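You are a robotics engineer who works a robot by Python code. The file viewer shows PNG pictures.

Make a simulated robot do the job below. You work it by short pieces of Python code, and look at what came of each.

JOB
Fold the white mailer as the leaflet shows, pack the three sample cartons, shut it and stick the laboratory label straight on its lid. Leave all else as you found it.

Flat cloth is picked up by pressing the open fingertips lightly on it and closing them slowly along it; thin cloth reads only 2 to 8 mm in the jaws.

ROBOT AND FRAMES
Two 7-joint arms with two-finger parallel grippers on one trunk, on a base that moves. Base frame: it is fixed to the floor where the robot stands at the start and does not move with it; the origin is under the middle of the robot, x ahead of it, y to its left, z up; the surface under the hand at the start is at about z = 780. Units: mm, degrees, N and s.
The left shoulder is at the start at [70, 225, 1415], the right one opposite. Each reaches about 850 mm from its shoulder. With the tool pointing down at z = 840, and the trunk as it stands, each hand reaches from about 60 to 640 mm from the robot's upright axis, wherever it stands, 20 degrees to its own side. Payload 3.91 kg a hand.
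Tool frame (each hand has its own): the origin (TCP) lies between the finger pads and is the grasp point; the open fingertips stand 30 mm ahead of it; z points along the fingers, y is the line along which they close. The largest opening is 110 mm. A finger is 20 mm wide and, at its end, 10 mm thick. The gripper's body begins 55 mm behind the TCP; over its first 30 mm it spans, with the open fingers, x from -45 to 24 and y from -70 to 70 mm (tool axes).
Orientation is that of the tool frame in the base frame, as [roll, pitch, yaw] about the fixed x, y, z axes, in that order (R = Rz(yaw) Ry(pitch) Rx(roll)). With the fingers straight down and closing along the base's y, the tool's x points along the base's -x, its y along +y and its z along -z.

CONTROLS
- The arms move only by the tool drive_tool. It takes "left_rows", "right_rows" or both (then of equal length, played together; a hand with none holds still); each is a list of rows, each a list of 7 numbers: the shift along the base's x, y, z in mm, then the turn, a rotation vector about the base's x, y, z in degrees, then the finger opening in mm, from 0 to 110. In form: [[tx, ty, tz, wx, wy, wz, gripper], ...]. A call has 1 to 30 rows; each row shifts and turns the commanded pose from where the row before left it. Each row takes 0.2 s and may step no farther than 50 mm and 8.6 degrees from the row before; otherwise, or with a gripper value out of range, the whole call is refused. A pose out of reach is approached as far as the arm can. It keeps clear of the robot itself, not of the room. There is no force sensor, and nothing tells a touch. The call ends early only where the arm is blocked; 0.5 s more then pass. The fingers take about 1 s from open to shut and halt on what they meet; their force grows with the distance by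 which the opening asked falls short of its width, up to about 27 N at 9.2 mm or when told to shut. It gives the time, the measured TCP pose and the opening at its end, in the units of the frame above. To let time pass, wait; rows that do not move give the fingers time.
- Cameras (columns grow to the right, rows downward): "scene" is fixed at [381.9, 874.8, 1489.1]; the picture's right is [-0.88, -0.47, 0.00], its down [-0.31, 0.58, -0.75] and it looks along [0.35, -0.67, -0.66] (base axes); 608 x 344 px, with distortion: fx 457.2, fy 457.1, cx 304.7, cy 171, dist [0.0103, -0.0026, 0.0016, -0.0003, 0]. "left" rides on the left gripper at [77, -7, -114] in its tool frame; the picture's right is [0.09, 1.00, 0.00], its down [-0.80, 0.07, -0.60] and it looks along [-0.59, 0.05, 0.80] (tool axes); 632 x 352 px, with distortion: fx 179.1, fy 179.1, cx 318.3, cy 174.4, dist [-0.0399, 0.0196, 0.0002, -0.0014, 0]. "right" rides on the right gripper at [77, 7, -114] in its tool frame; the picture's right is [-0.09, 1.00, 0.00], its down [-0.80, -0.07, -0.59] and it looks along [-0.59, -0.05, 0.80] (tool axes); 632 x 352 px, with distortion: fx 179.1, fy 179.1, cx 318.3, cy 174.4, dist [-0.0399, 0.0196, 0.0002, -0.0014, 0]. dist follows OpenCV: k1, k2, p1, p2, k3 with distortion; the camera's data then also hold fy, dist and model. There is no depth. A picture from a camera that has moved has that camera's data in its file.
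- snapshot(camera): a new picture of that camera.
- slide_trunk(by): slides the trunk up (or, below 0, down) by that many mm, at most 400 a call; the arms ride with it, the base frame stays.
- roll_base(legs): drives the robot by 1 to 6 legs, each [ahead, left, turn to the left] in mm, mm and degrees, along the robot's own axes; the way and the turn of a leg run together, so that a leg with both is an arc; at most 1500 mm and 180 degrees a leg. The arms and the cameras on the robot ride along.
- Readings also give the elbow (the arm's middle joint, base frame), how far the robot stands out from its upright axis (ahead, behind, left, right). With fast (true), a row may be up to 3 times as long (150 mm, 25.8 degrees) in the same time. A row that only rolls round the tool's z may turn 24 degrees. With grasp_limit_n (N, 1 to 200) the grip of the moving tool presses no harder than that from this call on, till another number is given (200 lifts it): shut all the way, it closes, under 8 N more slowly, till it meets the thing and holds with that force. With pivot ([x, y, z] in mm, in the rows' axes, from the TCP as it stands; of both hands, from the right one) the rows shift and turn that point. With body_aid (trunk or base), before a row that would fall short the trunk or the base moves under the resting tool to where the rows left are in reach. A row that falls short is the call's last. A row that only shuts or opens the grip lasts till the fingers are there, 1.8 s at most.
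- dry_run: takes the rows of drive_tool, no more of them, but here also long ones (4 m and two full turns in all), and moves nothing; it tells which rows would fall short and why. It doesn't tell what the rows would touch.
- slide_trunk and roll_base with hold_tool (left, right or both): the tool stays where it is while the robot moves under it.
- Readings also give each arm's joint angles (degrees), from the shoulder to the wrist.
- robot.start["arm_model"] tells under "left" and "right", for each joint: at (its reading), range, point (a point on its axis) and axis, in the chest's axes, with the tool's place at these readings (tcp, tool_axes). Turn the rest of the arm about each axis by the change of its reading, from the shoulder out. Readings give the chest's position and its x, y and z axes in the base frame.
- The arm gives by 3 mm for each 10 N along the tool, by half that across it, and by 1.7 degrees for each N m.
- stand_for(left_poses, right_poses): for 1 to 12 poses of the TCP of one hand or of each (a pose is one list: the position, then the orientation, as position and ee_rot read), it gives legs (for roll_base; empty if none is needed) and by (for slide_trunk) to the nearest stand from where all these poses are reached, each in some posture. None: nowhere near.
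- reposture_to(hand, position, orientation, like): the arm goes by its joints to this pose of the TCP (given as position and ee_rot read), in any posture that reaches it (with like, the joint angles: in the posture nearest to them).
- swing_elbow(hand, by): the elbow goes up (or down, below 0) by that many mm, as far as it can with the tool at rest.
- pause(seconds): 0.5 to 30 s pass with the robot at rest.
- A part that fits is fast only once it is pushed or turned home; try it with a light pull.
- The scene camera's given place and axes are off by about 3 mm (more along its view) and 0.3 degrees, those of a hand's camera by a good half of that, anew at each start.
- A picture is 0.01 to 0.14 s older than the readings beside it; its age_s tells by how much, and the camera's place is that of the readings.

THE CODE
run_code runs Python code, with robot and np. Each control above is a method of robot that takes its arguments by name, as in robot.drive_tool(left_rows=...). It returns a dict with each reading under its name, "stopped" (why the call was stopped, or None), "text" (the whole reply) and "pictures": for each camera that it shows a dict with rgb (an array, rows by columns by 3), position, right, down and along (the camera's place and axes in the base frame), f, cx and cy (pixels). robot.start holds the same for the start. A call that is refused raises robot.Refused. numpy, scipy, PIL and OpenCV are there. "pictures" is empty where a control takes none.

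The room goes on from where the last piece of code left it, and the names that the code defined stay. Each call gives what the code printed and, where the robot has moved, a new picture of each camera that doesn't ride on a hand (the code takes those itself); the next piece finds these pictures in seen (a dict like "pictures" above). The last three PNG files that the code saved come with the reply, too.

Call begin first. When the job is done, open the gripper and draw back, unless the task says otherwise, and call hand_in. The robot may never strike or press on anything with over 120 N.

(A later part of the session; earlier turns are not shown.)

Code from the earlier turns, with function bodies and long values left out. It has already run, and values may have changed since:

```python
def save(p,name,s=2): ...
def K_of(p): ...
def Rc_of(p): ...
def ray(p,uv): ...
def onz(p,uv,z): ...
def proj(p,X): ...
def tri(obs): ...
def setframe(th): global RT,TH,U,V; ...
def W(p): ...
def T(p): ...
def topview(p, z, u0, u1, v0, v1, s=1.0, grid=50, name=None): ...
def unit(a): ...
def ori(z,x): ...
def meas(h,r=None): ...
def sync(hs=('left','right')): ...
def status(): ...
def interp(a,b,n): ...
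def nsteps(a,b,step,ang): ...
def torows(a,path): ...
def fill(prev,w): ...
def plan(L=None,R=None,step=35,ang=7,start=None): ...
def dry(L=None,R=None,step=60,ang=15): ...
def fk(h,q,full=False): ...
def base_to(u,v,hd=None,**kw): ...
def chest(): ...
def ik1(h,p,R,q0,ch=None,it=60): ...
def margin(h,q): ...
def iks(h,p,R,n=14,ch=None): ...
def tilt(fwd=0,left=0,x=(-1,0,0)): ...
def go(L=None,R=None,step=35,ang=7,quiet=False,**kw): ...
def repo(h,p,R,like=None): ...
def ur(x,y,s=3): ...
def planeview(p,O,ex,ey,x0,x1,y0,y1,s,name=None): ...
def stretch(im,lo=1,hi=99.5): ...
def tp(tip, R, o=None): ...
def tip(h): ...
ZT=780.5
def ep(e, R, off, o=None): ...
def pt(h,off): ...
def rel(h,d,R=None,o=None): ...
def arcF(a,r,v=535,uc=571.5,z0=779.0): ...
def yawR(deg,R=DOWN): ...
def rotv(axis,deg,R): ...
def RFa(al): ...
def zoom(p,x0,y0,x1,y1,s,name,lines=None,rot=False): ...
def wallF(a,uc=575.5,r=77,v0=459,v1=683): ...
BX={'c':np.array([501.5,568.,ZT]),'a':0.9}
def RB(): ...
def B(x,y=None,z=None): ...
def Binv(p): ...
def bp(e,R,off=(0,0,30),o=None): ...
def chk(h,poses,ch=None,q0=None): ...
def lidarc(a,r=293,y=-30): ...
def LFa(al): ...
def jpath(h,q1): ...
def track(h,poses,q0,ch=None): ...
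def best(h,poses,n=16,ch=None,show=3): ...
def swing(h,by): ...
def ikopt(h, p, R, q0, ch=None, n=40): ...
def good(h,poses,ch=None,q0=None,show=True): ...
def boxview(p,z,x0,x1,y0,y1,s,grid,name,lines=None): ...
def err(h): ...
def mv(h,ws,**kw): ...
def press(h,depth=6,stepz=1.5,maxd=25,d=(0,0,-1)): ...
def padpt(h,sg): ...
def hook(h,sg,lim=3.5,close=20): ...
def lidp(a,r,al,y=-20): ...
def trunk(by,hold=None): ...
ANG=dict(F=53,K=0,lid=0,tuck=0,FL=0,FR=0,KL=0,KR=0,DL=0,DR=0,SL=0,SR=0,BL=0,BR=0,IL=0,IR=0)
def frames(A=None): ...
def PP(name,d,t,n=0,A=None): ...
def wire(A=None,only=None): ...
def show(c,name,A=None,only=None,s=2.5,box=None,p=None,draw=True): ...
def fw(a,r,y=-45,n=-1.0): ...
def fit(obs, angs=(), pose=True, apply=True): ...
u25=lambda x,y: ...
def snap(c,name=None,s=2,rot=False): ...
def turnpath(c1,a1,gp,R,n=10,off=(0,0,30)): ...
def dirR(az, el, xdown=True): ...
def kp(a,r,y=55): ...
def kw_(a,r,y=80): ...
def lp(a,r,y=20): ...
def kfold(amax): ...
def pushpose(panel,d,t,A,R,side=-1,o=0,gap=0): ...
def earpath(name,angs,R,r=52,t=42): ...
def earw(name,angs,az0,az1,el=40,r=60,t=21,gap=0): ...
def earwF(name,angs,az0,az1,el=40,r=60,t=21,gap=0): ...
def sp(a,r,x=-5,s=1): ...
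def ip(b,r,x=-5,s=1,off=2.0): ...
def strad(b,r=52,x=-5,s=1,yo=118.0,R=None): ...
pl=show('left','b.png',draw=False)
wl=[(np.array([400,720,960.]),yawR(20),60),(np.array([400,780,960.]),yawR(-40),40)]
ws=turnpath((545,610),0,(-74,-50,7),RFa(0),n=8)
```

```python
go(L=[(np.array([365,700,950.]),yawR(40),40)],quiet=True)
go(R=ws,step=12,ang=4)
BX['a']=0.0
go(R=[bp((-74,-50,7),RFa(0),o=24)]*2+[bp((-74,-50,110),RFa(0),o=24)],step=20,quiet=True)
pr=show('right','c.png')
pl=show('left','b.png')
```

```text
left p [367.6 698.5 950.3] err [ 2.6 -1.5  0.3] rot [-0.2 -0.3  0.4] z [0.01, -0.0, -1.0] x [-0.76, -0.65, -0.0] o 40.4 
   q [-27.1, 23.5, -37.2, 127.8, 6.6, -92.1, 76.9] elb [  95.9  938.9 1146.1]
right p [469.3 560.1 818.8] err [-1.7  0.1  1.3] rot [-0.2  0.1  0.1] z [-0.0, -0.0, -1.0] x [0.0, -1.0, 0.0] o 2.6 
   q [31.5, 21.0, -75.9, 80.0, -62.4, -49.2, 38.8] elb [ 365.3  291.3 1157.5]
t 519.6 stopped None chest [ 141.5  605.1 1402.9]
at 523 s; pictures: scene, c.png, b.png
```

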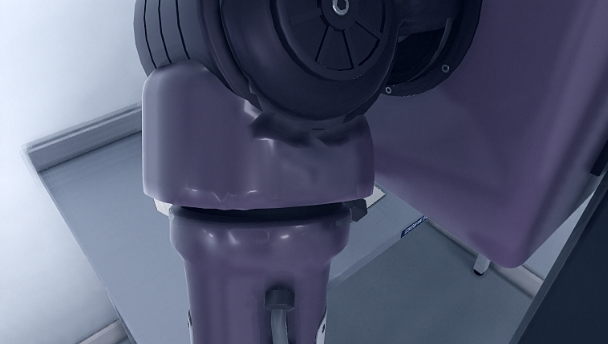

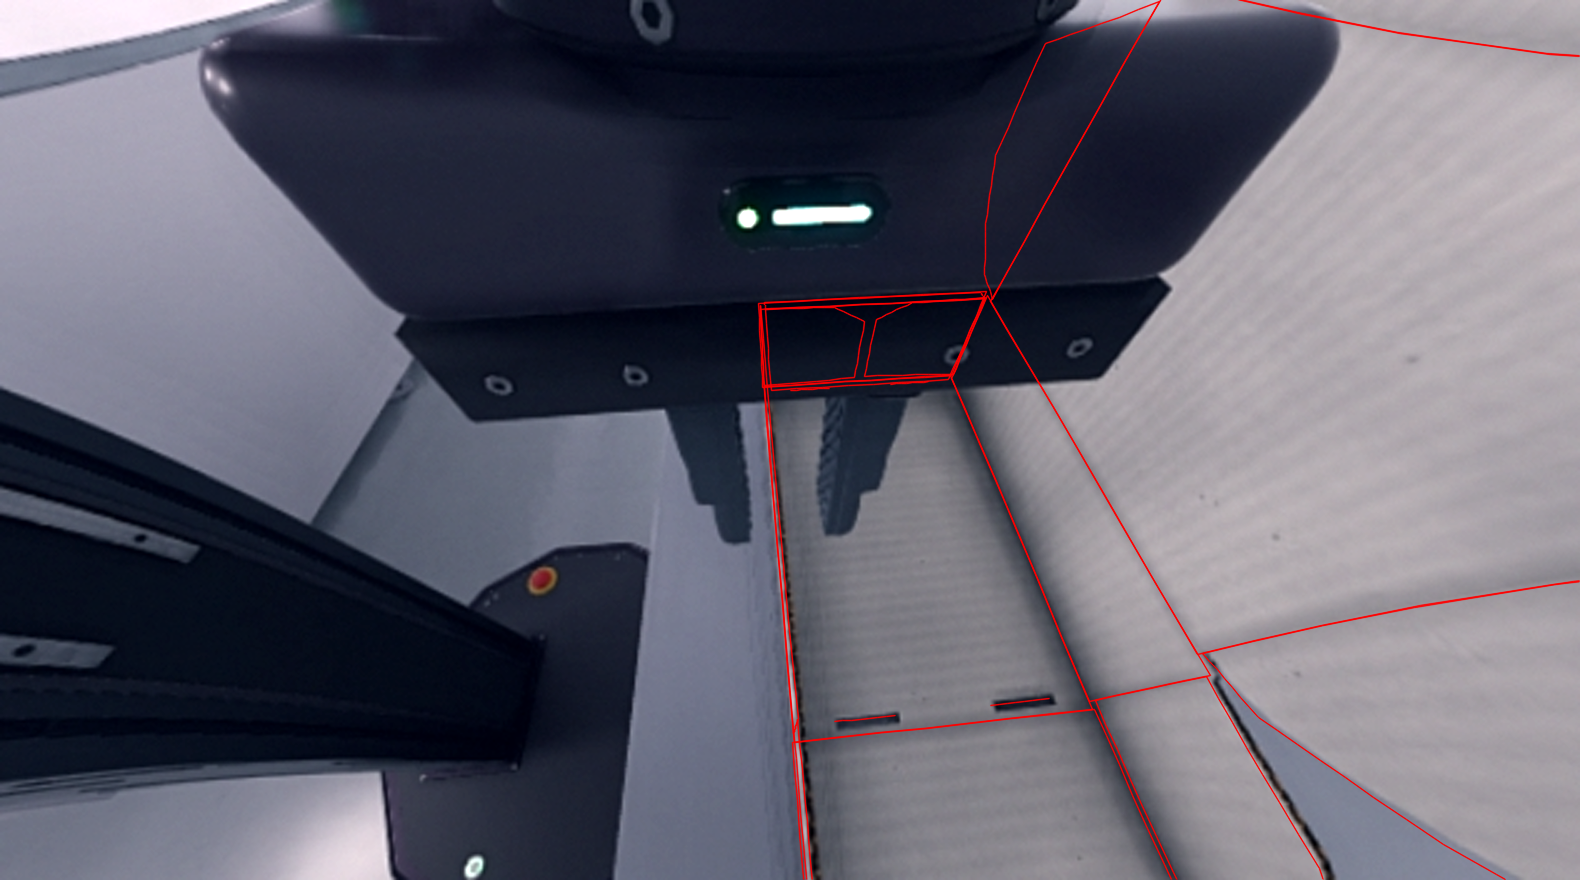

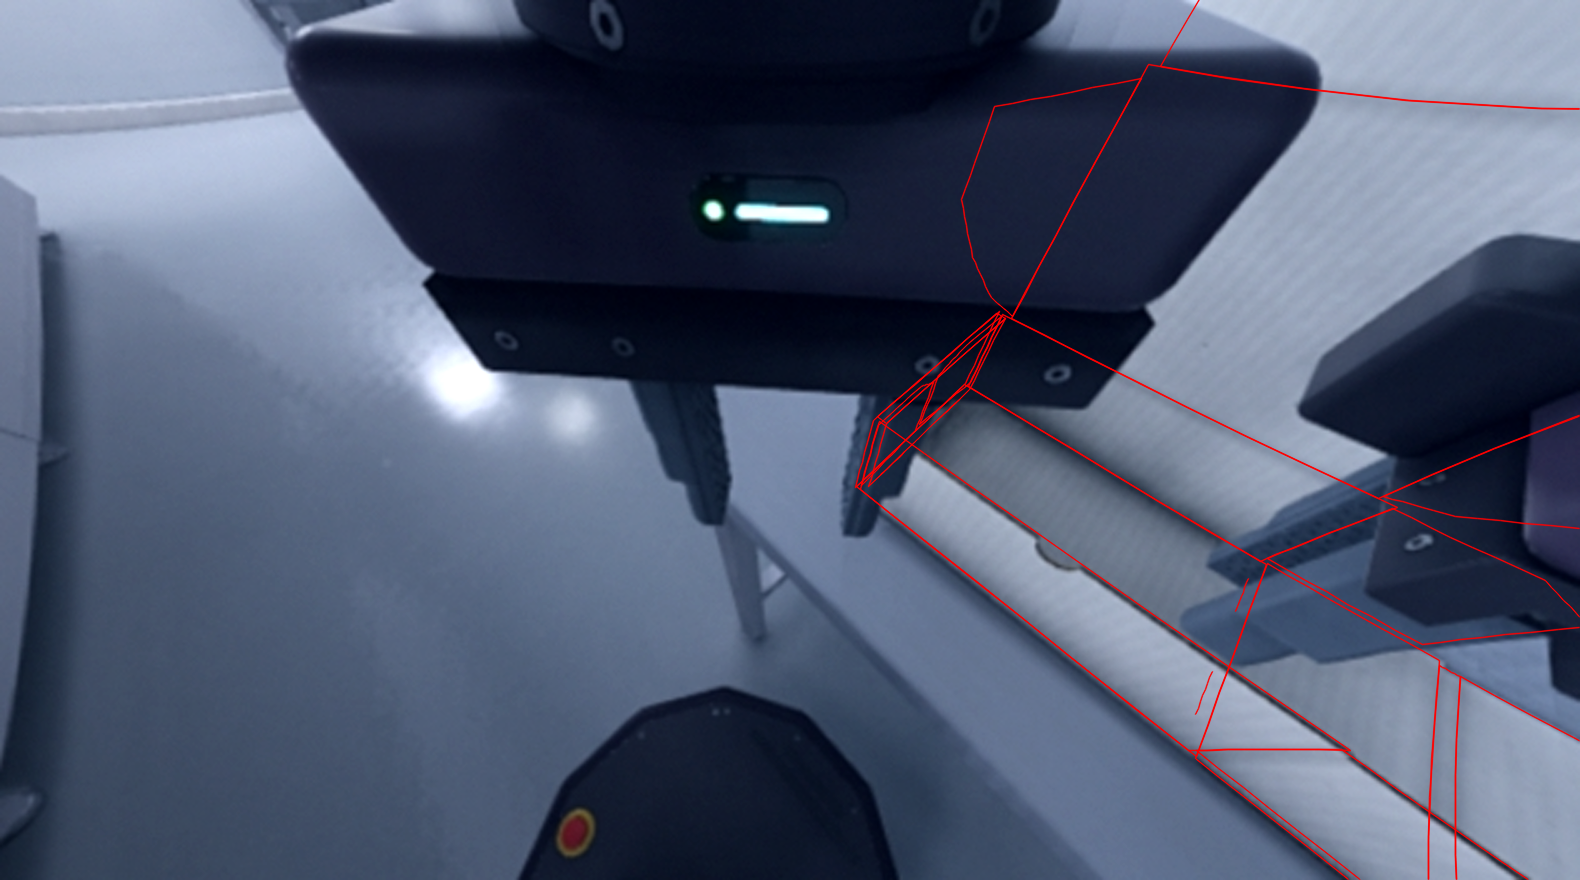

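```python
go(R=[(np.array([440,480,950.]),yawR(70),20),(np.array([365,440,950.]),yawR(40),0)],quiet=True)
wl=[(np.array([400,700,940.]),yawR(-30),30),bp((-74,50,110),LFa(0),o=26)]
dry(L=wl+[bp((-74,50,7),LFa(0),o=26)]+turnpath((545,610),-55,(-74,50,7),LFa(0),n=8))
go(L=wl)
pl=show('left','b.png',only=['base','F','K','SL','IL'])
```

```text
every row is in reach
left p [472.  657.3 921.2] err [ 1.  -2.7  0.7] rot [-0.1  0.2  0.3] z [-0.0, -0.0, -1.0] x [-0.01, 1.0, -0.0] o 26.5 
   q [-11.5, 0.9, -21.6, 105.1, -38.7, -95.1, -29.8] elb [ 167.1  828.3 1102.6]
right p [363.7 441.5 949.5] err [-1.3  1.5 -0.5] rot [-0.2 -0.1 -0. ] z [0.0, -0.0, -1.0] x [-0.77, -0.64, 0.0] o 0.0 
   q [55.0, 51.5, -102.1, 128.5, -70.4, -41.5, 121.9] elb [ 370.8  156.8 1281.9]
t 529.4 stopped None chest [ 141.3  603.9 1402.3]
at 529 s; pictures: scene, b.png
```

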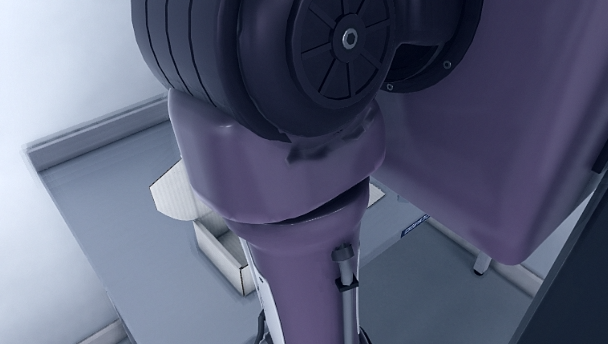

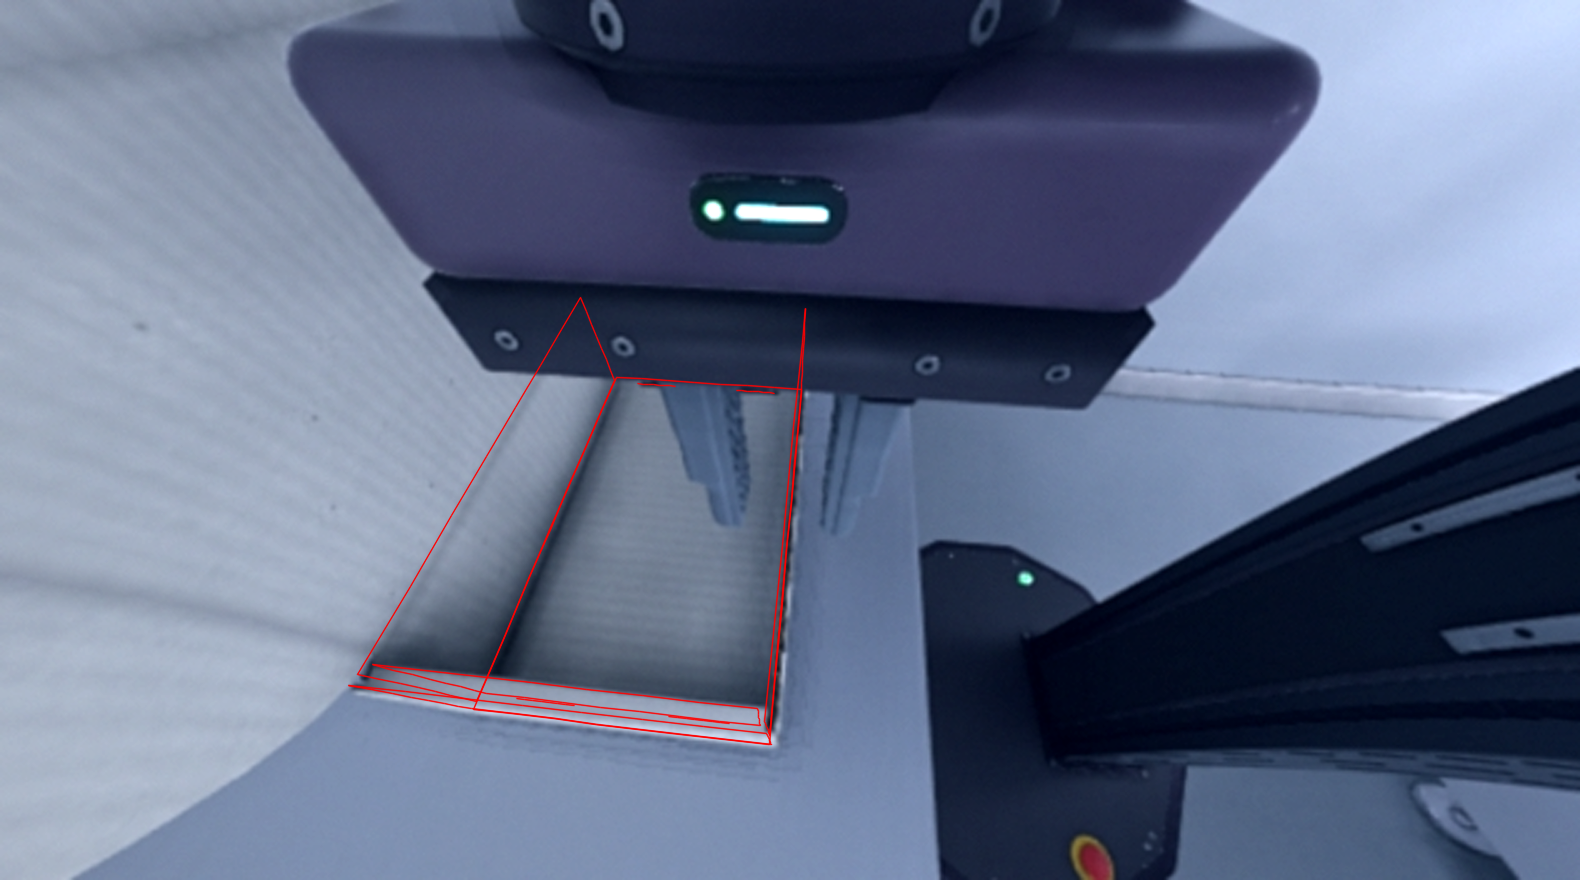

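```python
go(L=[bp((-75,50,7),LFa(0),o=26)],R=[(np.array([330,350,950.]),yawR(70),0)],step=20,quiet=True)
go(L=[bp((-75,50,7),LFa(0),o=0)]*2)
go(L=turnpath((545,610),-55,(-74,50,7),LFa(0),n=8),step=12,ang=4)
BX['a']=-55.0
pl=show('left','b.png',only=['base','F','K','SL','IL'])
pr=show('right','c.png')
ps=show('scene','a.png',s=5,box=(150,150,400,344))
```

```text
left p [471.8 658.8 816.5] err [ 1.8 -1.2 -1. ] rot [-0.1  0.3  0.4] z [-0.01, -0.0, -1.0] x [-0.01, 1.0, -0.0] o 2.7 
   q [-3.2, 10.8, -34.2, 86.7, -31.3, -75.9, -24.0] elb [ 208.   875.1 1108.9]
right p [329.1 350.9 950.8] err [-0.9  0.9  0.8] rot [-0.1 -0.1  0.1] z [0.0, -0.0, -1.0] x [-0.34, -0.94, 0.0] o 0.0 
   q [53.3, 77.7, -108.1, 134.6, -50.4, -41.2, 62.9] elb [ 270.2   90.8 1346.9]
t 532.4 stopped None chest [ 141.1  603.3 1402.3]
left p [546.3 697.5 818.1] err [ 2.8 -1.8  0.6] rot [0.3 0.3 0.1] z [-0.01, 0.0, -1.0] x [0.82, 0.58, -0.0] o 2.7 
   q [13.9, 13.7, -35.0, 72.5, -56.2, -67.0, -58.4] elb [ 294.5  887.  1121.3]
right p [329.3 350.9 950.7] err [-0.7  0.9  0.7] rot [-0.2 -0.   0.1] z [0.0, -0.0, -1.0] x [-0.34, -0.94, 0.0] o 0.0 
   q [53.4, 77.8, -108.1, 134.8, -50.5, -41.2, 63.0] elb [ 271.4   91.2 1347.2]
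t 536.0 stopped None chest [ 142.   603.6 1400.5]
at 536 s; pictures: scene, b.png, c.png, a.png
```

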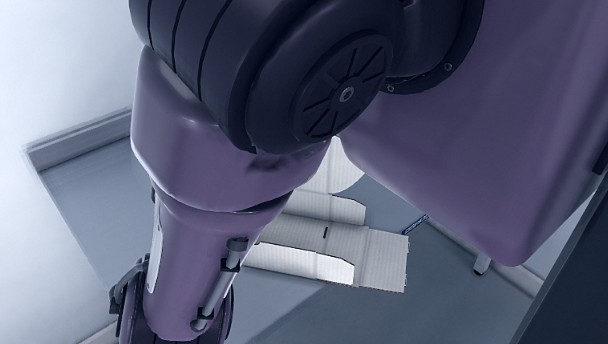

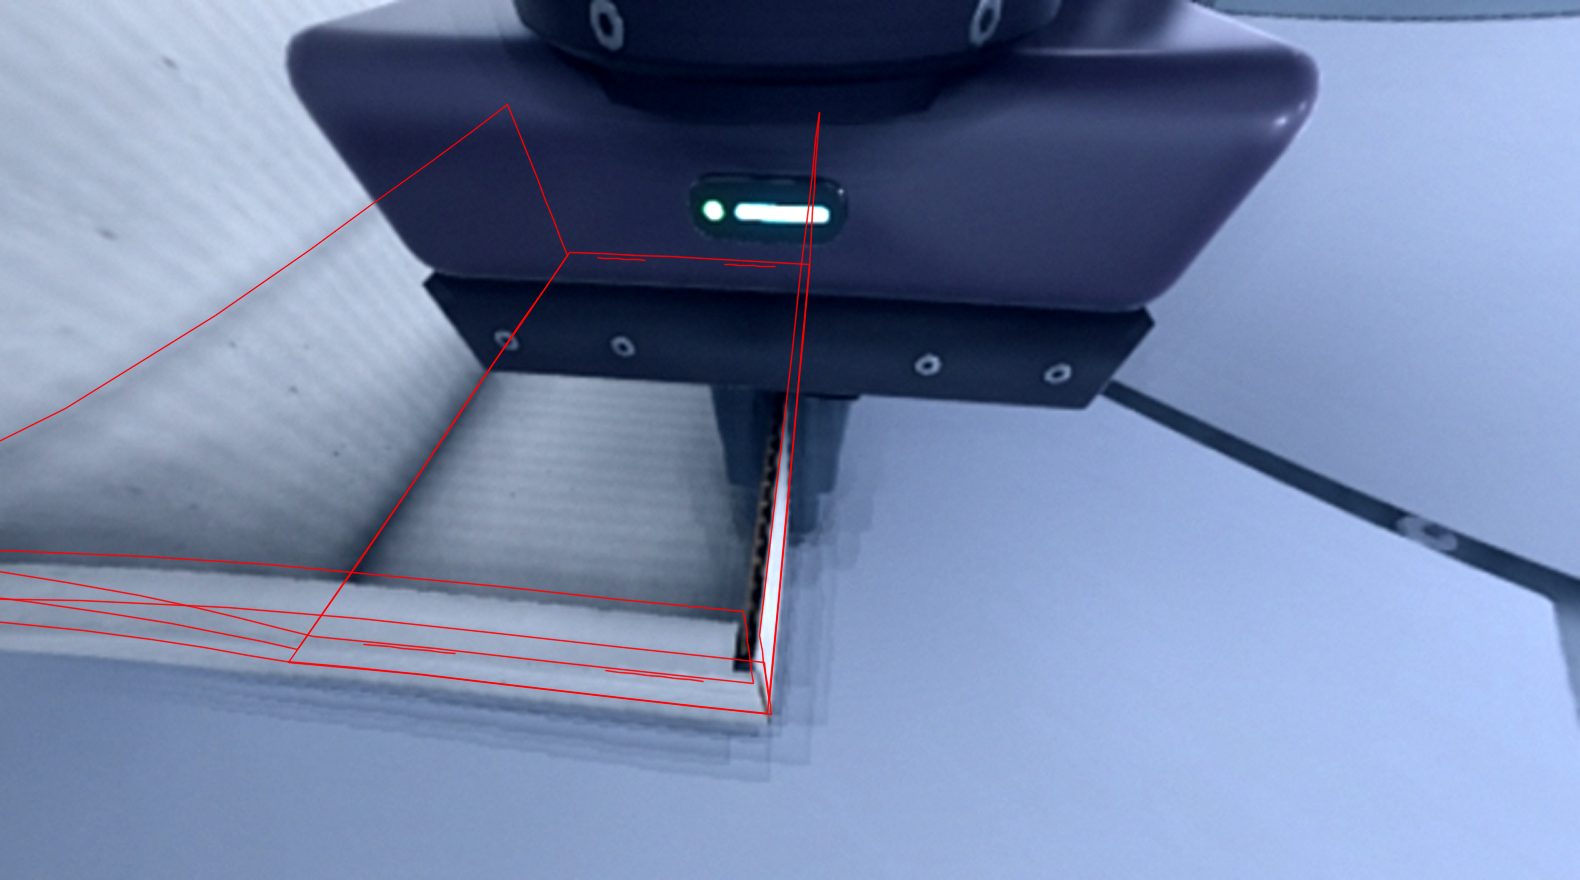

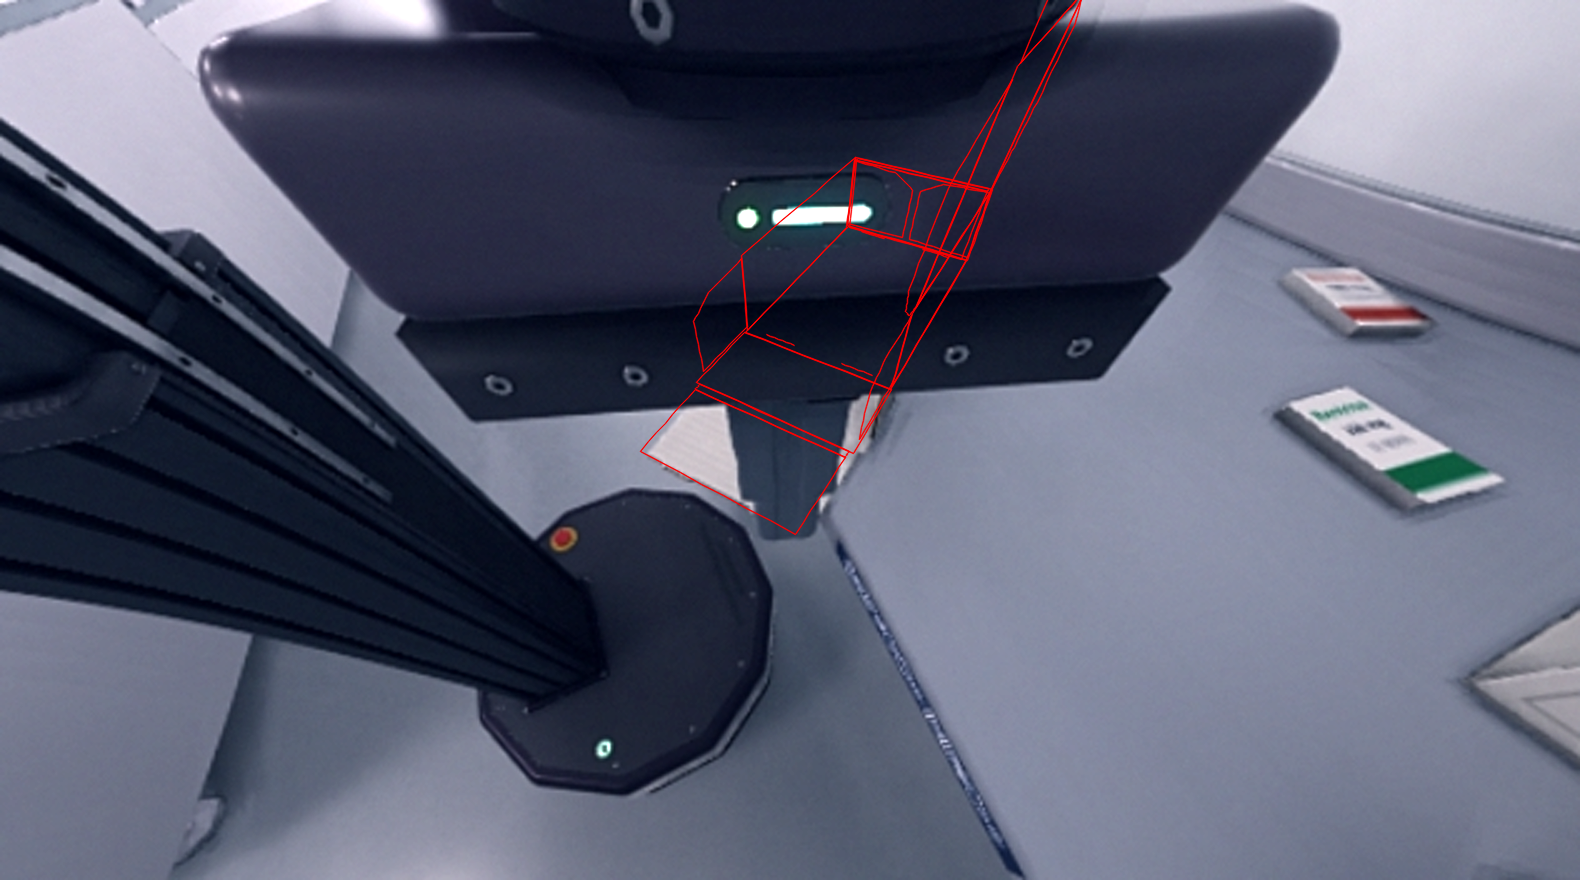

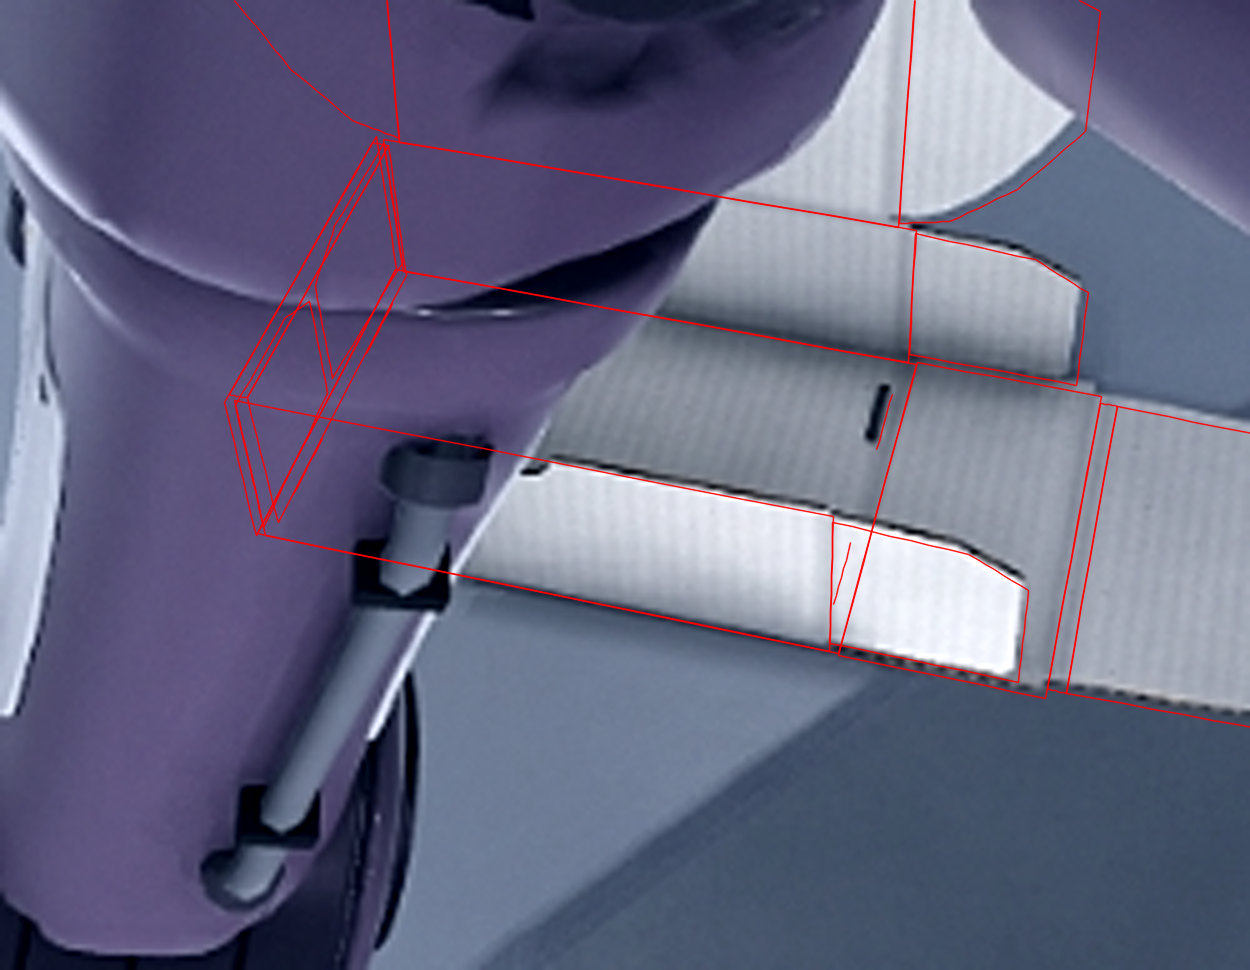

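```python
BX['c']=np.array([548,609,ZT])
w0=earw('KR',[0],125,100,gap=18)[0]
zb=w0[1][:,2]
pre=[(w0[0]-zb*70+[0,0,30],w0[1],0),(w0[0]-zb*30,w0[1],0),w0]
arc=earw('KR',list(range(0,131,10))+[135],125,100)
print(pre[0][0],w0[0],arc[-1][0])
dry(R=pre+arc)
g=good('right',pre+arc[::3],q0=[53.4, 77.8, -108.1, 134.8, -50.5, -41.2, 63.0])
```

```text
[441.5 352.6 889.5] [459.9 403.  814.5] [479.6 530.1 813.4]
every row is in reach
right 45 [  8.  75. -68.  99.  -9.  22.  27.]
right 56 [ 10.  63. -70.  88. -11.  21.  23.]
right 60 [ 12.  58. -72.  84. -11.  20.  23.]
right 58 [ 11.  58. -72.  86. -10.  18.  22.]
right 54 [  5.  56. -71.  90.  -3.  11.  25.]
right 52 [  4.  53. -73.  92.   4.   4.  27.]
right 51 [  2.  47. -73.  93.   9.  -3.  27.]
right 53 [  3.  43. -72.  91.  12.  -8.  30.]
at 536 s; pictures: scene
```

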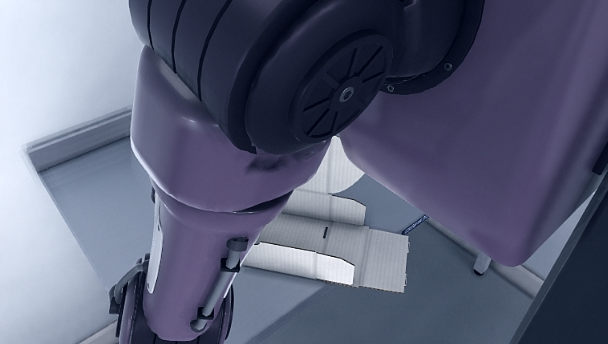

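```python
go(R=pre,step=25)
pr=show('right','c.png',only=['base','F','K','KR','FR','DR'])
```

```text
left p [546.4 697.5 818.2] err [ 2.9 -1.7  0.7] rot [0.  0.3 0.1] z [-0.0, 0.0, -1.0] x [0.82, 0.58, -0.0] o 2.7 
   q [13.7, 13.7, -34.7, 72.8, -56.4, -67.0, -58.3] elb [ 296.2  889.6 1121.5]
right p [459.1 405.1 813.7] err [-0.8  2.1 -0.8] rot [-0.1  0.1 -0.2] z [0.26, 0.72, -0.64] x [-0.22, -0.6, -0.76] o 0.0 
   q [37.6, 57.9, -111.9, 84.6, 11.3, 19.7, 39.1] elb [ 307.4  138.7 1255. ]
t 538.9 stopped None chest [ 142.5  605.4 1401.3]
at 539 s; pictures: scene, c.png
```

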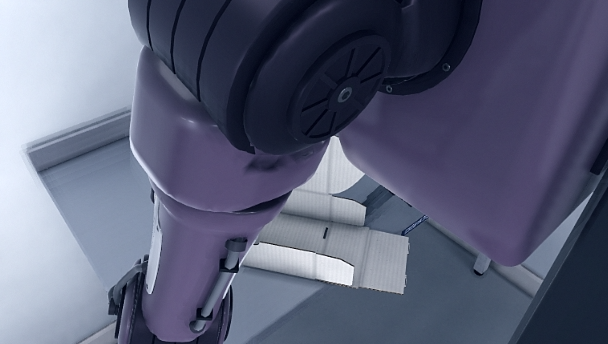

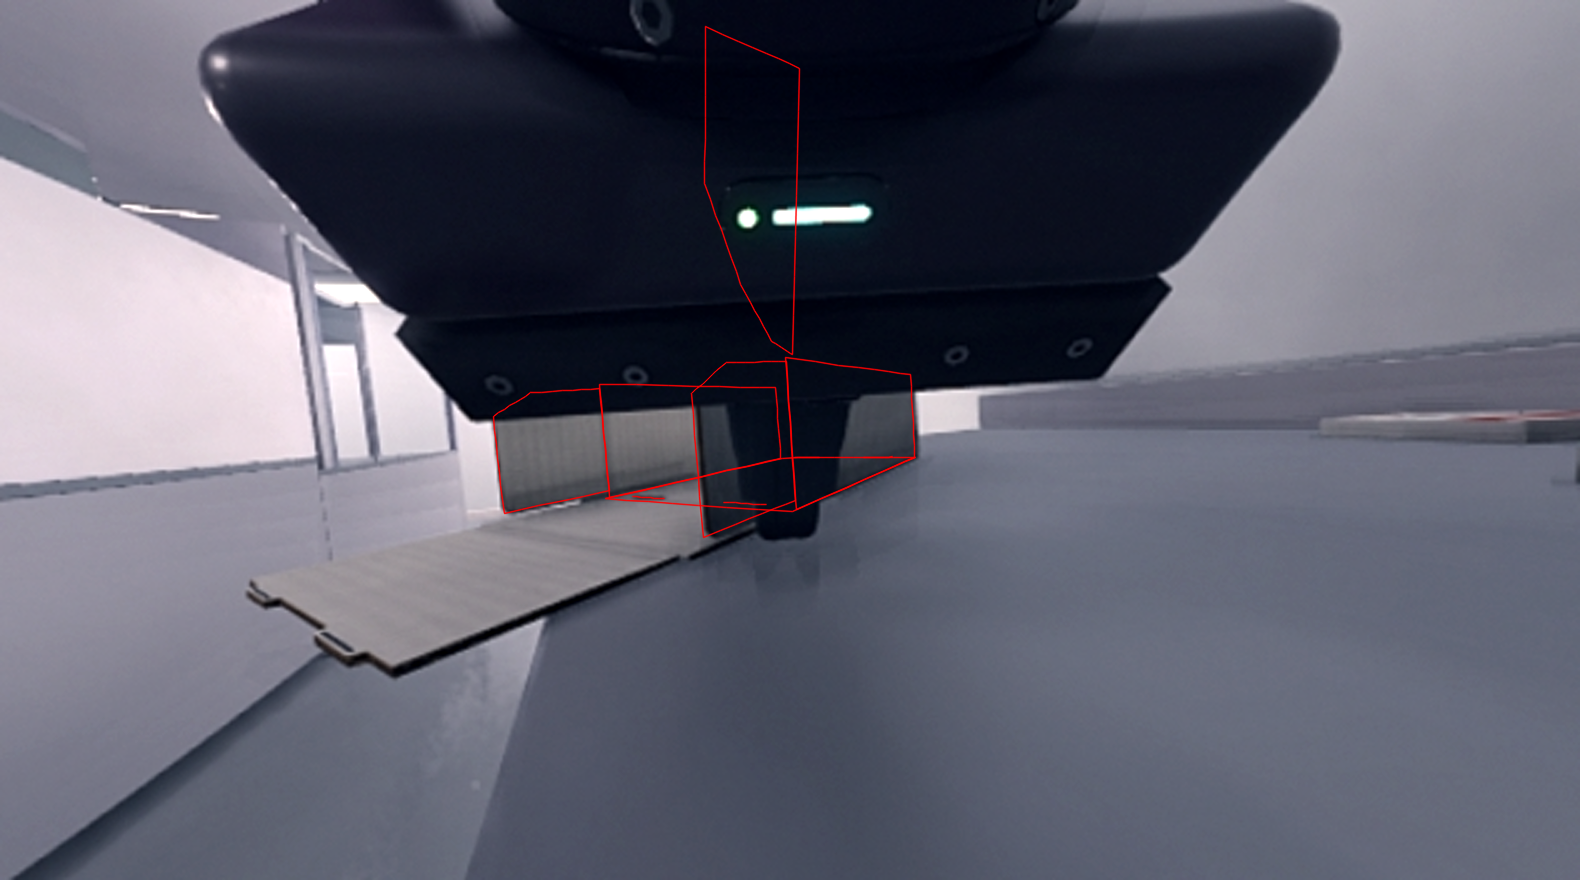

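```python
go(R=arc[:7],step=8)
pr=show('right','c.png',A={'KR':60},only=['base','F','K','KR','FR','DR'])
ps=show('scene','a.png',A={'KR':60},s=5,box=(200,150,450,344))
```

```text
left p [546.6 697.7 818.1] err [ 3.1 -1.6  0.6] rot [ 0.1  0.2 -0.1] z [-0.0, 0.0, -1.0] x [0.82, 0.57, -0.0] o 2.7 
   q [13.8, 13.8, -34.9, 72.8, -56.2, -66.9, -58.4] elb [ 296.   891.7 1118.6]
right p [435.6 478.1 813.2] err [-0.8 -0.1 -0. ] rot [0.  0.1 0.2] z [0.4, 0.65, -0.64] x [-0.34, -0.55, -0.77] o 0.0 
   q [29.1, 52.4, -109.2, 91.2, 21.6, 1.9, 41.6] elb [ 299.4  154.6 1225.8]
t 542.2 stopped None chest [ 142.2  605.7 1401.3]
at 542 s; pictures: scene, c.png, a.png
```

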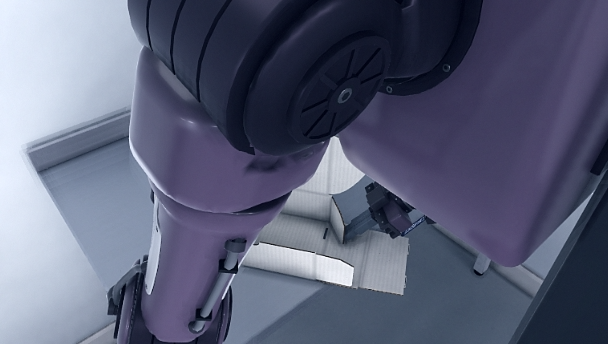

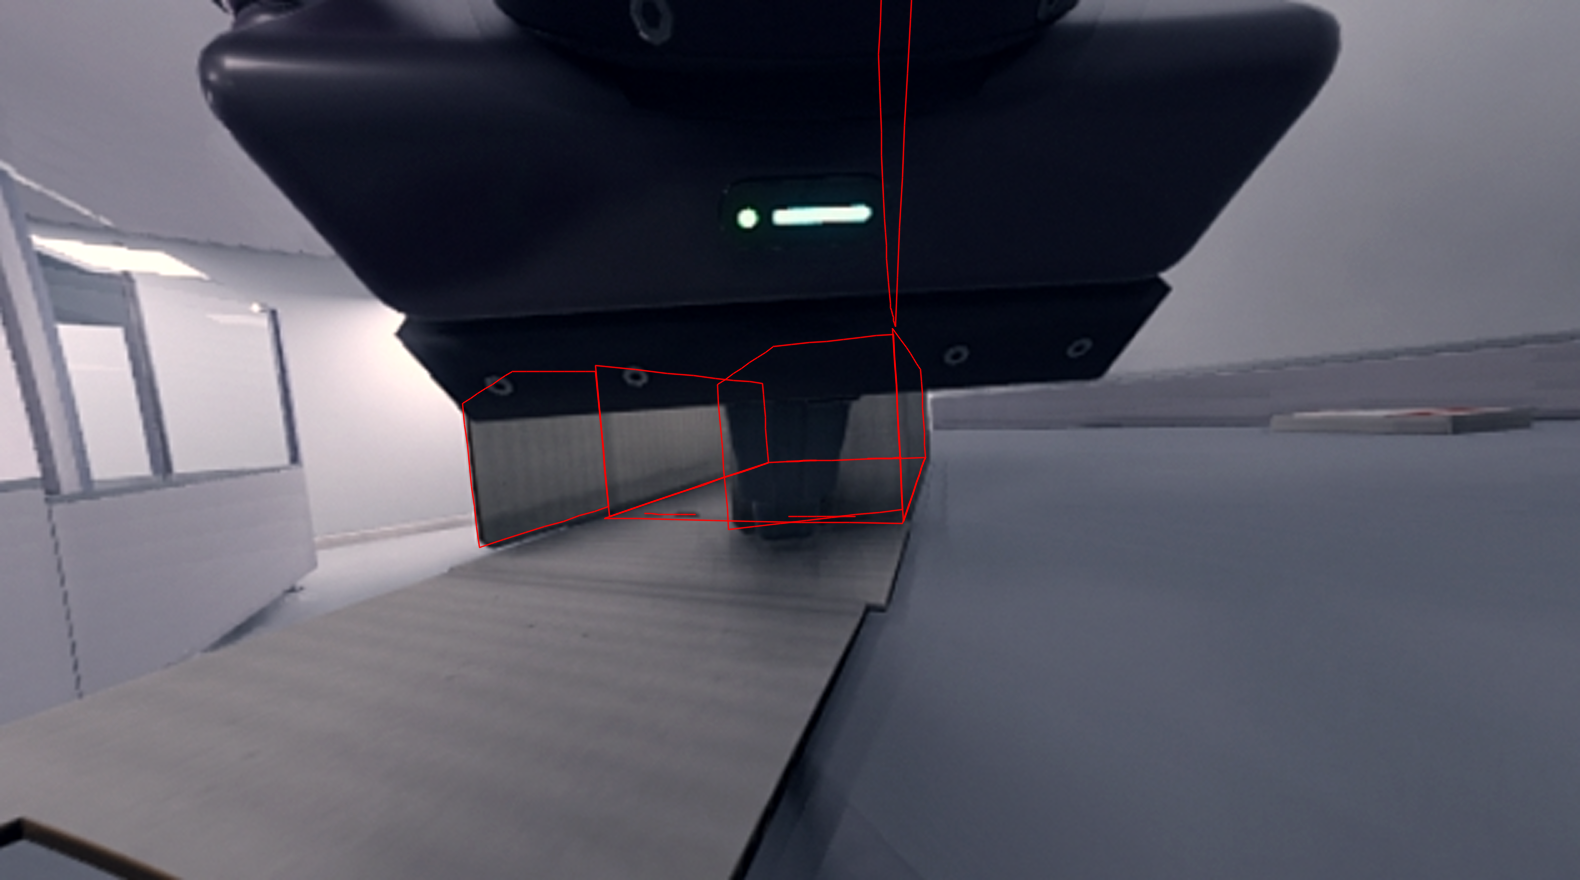

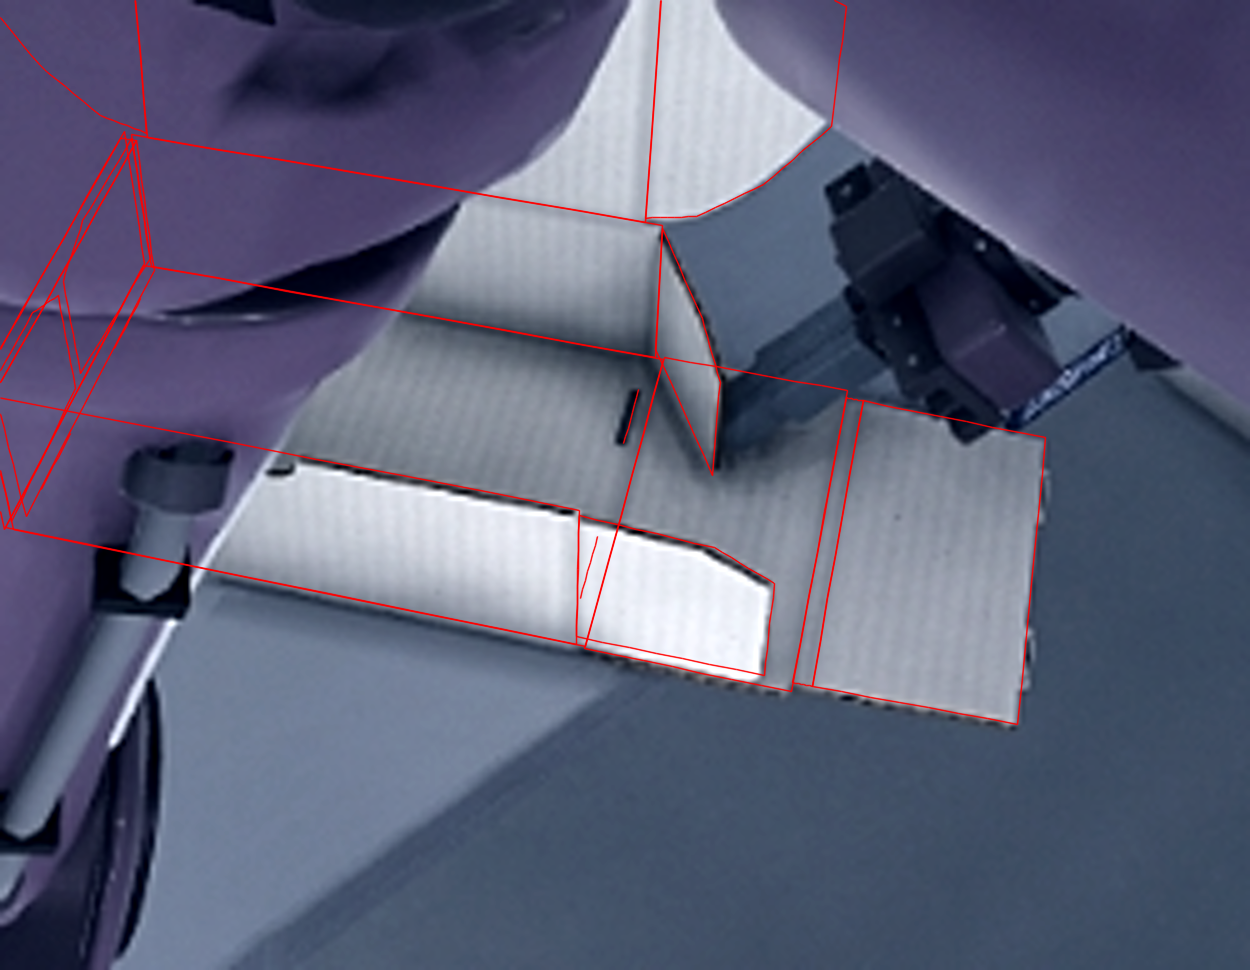

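```python
def azk(a): return np.interp(a,[60,90,135],[113,95,75])
arc2=[pushpose('KR',60,21,{'KR':a,'K':91},dirR(azk(a),40)) for a in (70,80,90,100,110,120,128,135)]
back=[pushpose('KR',60,21,{'KR':a,'K':91},dirR(azk(a)*0+78,40)) for a in (120,100,80,65)]
dry(R=arc2+back)
go(R=arc2,step=8)
ps=show('scene','a.png',A={'KR':135},s=5,box=(200,150,450,344))
go(R=back,step=12)
ps=show('scene','b.png',A={'KR':88},s=5,box=(200,150,450,344))
```

```text
every row is in reach
left p [546.1 697.6 818.1] err [ 2.5 -1.7  0.6] rot [-0.  -0.   0.4] z [0.0, -0.0, -1.0] x [0.82, 0.58, 0.0] o 2.7 
   q [13.6, 13.9, -35.0, 73.0, -55.9, -66.8, -58.3] elb [ 296.1  890.8 1117.5]
right p [476.5 543.5 813.1] err [ 0.1  0.4 -0.3] rot [ 0.1  0.1 -0. ] z [0.72, 0.26, -0.64] x [-0.61, -0.22, -0.76] o 0.0 
   q [15.3, 33.2, -98.1, 86.3, 45.0, -29.7, 47.4] elb [ 273.8  235.4 1147.3]
t 546.7 stopped None chest [ 141.7  605.1 1401.1]
left p [544.1 697.2 816.3] err [ 0.6 -2.1 -1.2] rot [ 0.1 -0.   0. ] z [0.0, 0.0, -1.0] x [0.82, 0.57, 0.0] o 2.7 
   q [13.7, 14.0, -35.3, 73.0, -55.8, -66.8, -58.4] elb [ 296.1  890.8 1117.5]
right p [422.  492.9 811.6] err [-0.6  0.4 -1.6] rot [-0.1  0.1  0.1] z [0.7, 0.3, -0.64] x [-0.59, -0.25, -0.76] o 0.0 
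   q [12.1, 42.0, -102.9, 91.1, 50.1, -22.9, 45.9] elb [ 255.4  190.  1166.4]
t 549.1 stopped None chest [ 141.   605.7 1400.6]
at 549 s; pictures: scene, a.png, b.png
```

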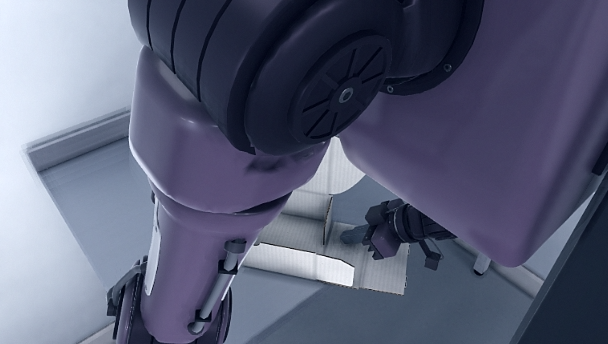

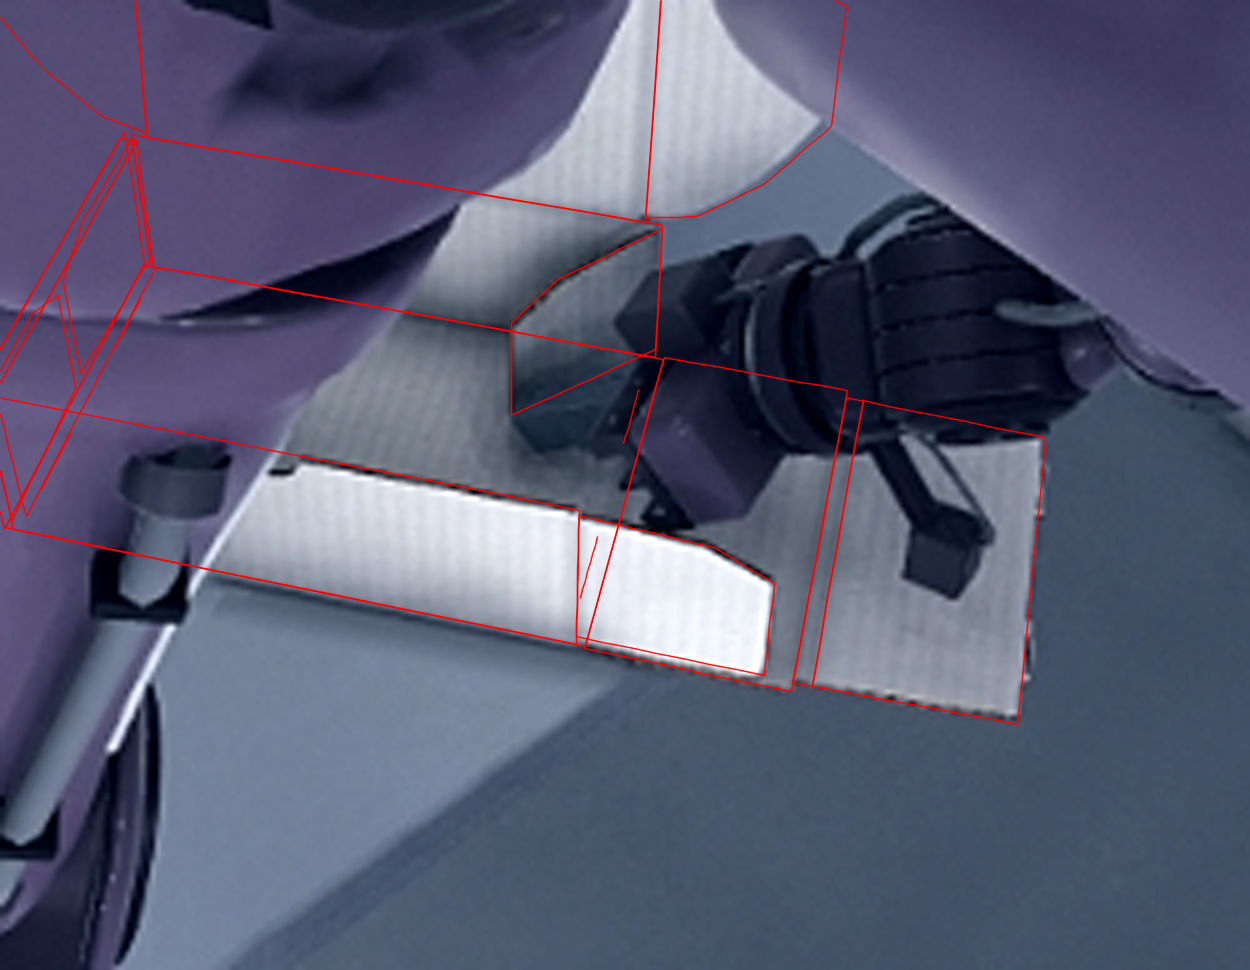

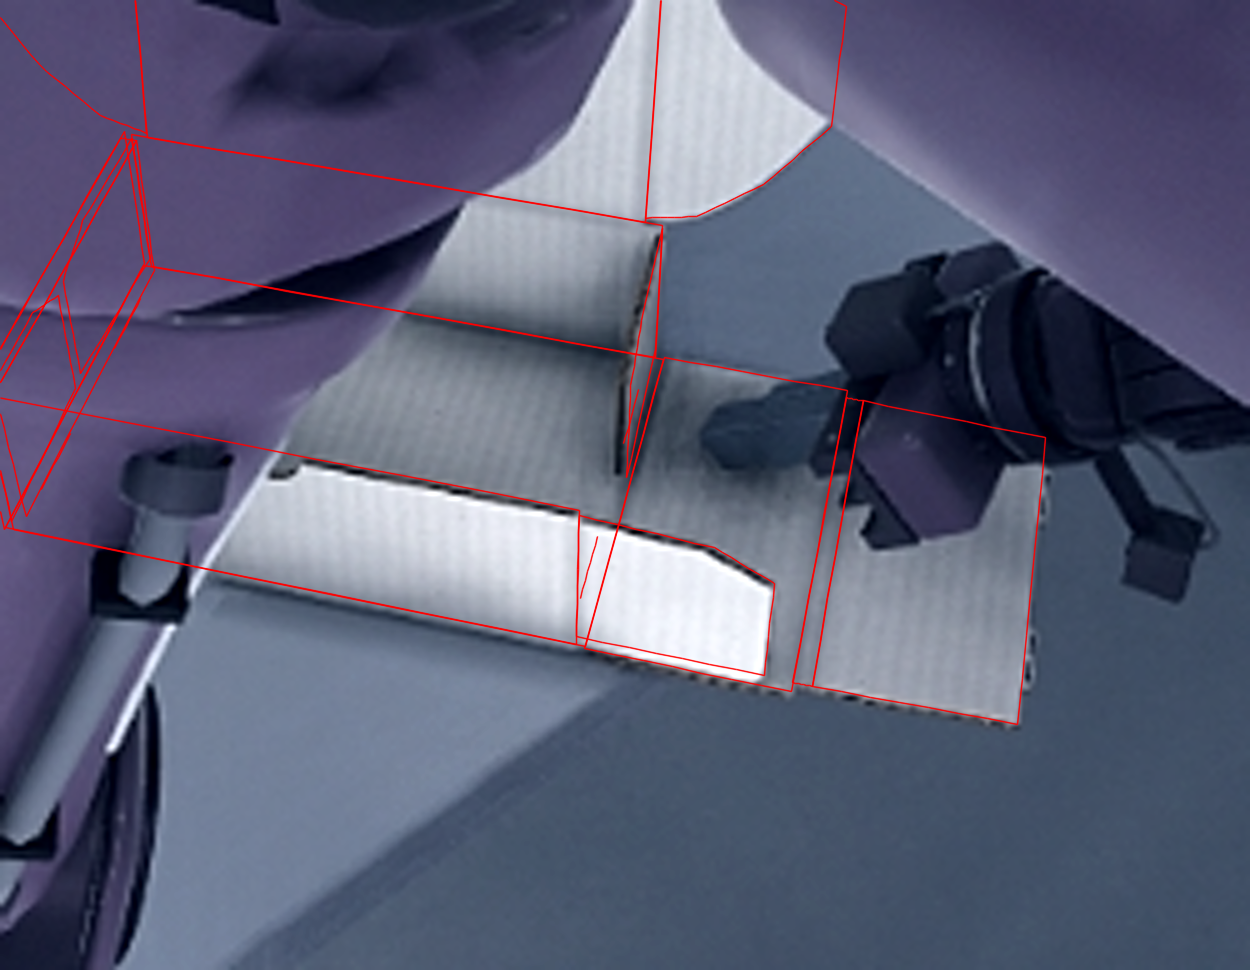

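```python
ANG['KR']=90
def fr(a,gap=0,az=None): return pushpose('FR',54,35,{'FR':a},dirR(np.interp(a,[0,136],[60,100]) if az is None else az,65),gap=gap)
w0=fr(0,gap=14)
pre=[bp((5,-160,110),dirR(75,55)),(w0[0]+[0,0,75],w0[1],0),w0]
arc=[fr(a) for a in list(range(0,131,10))+[136]]
back=[fr(a,az=95) for a in (120,100,80,65)]
dry(R=pre+arc+back)
g=good('right',pre+arc[::3],q0=[12.1, 42.0, -102.9, 91.1, 50.1, -22.9, 45.9])
```

```text
every row is in reach
right 22 [-10.  49. -71. 122.  37. -46.  26.]
right 20 [-37.   6. -57. 113.  64. -40. -20.]
right 28 [-24.  15. -65.  99.  56. -44.   8.]
right 30 [-23.  17. -64. 100.  54. -46.  10.]
right 37 [-15.  29. -68. 104.  41. -51.  20.]
right 36 [ -8.  35. -68. 106.  23. -52.  29.]
right 39 [  8.  42. -75. 105.   1. -49.  48.]
right 42 [ 18.  40. -79. 102. -10. -46.  53.]
at 549 s; pictures: scene
```

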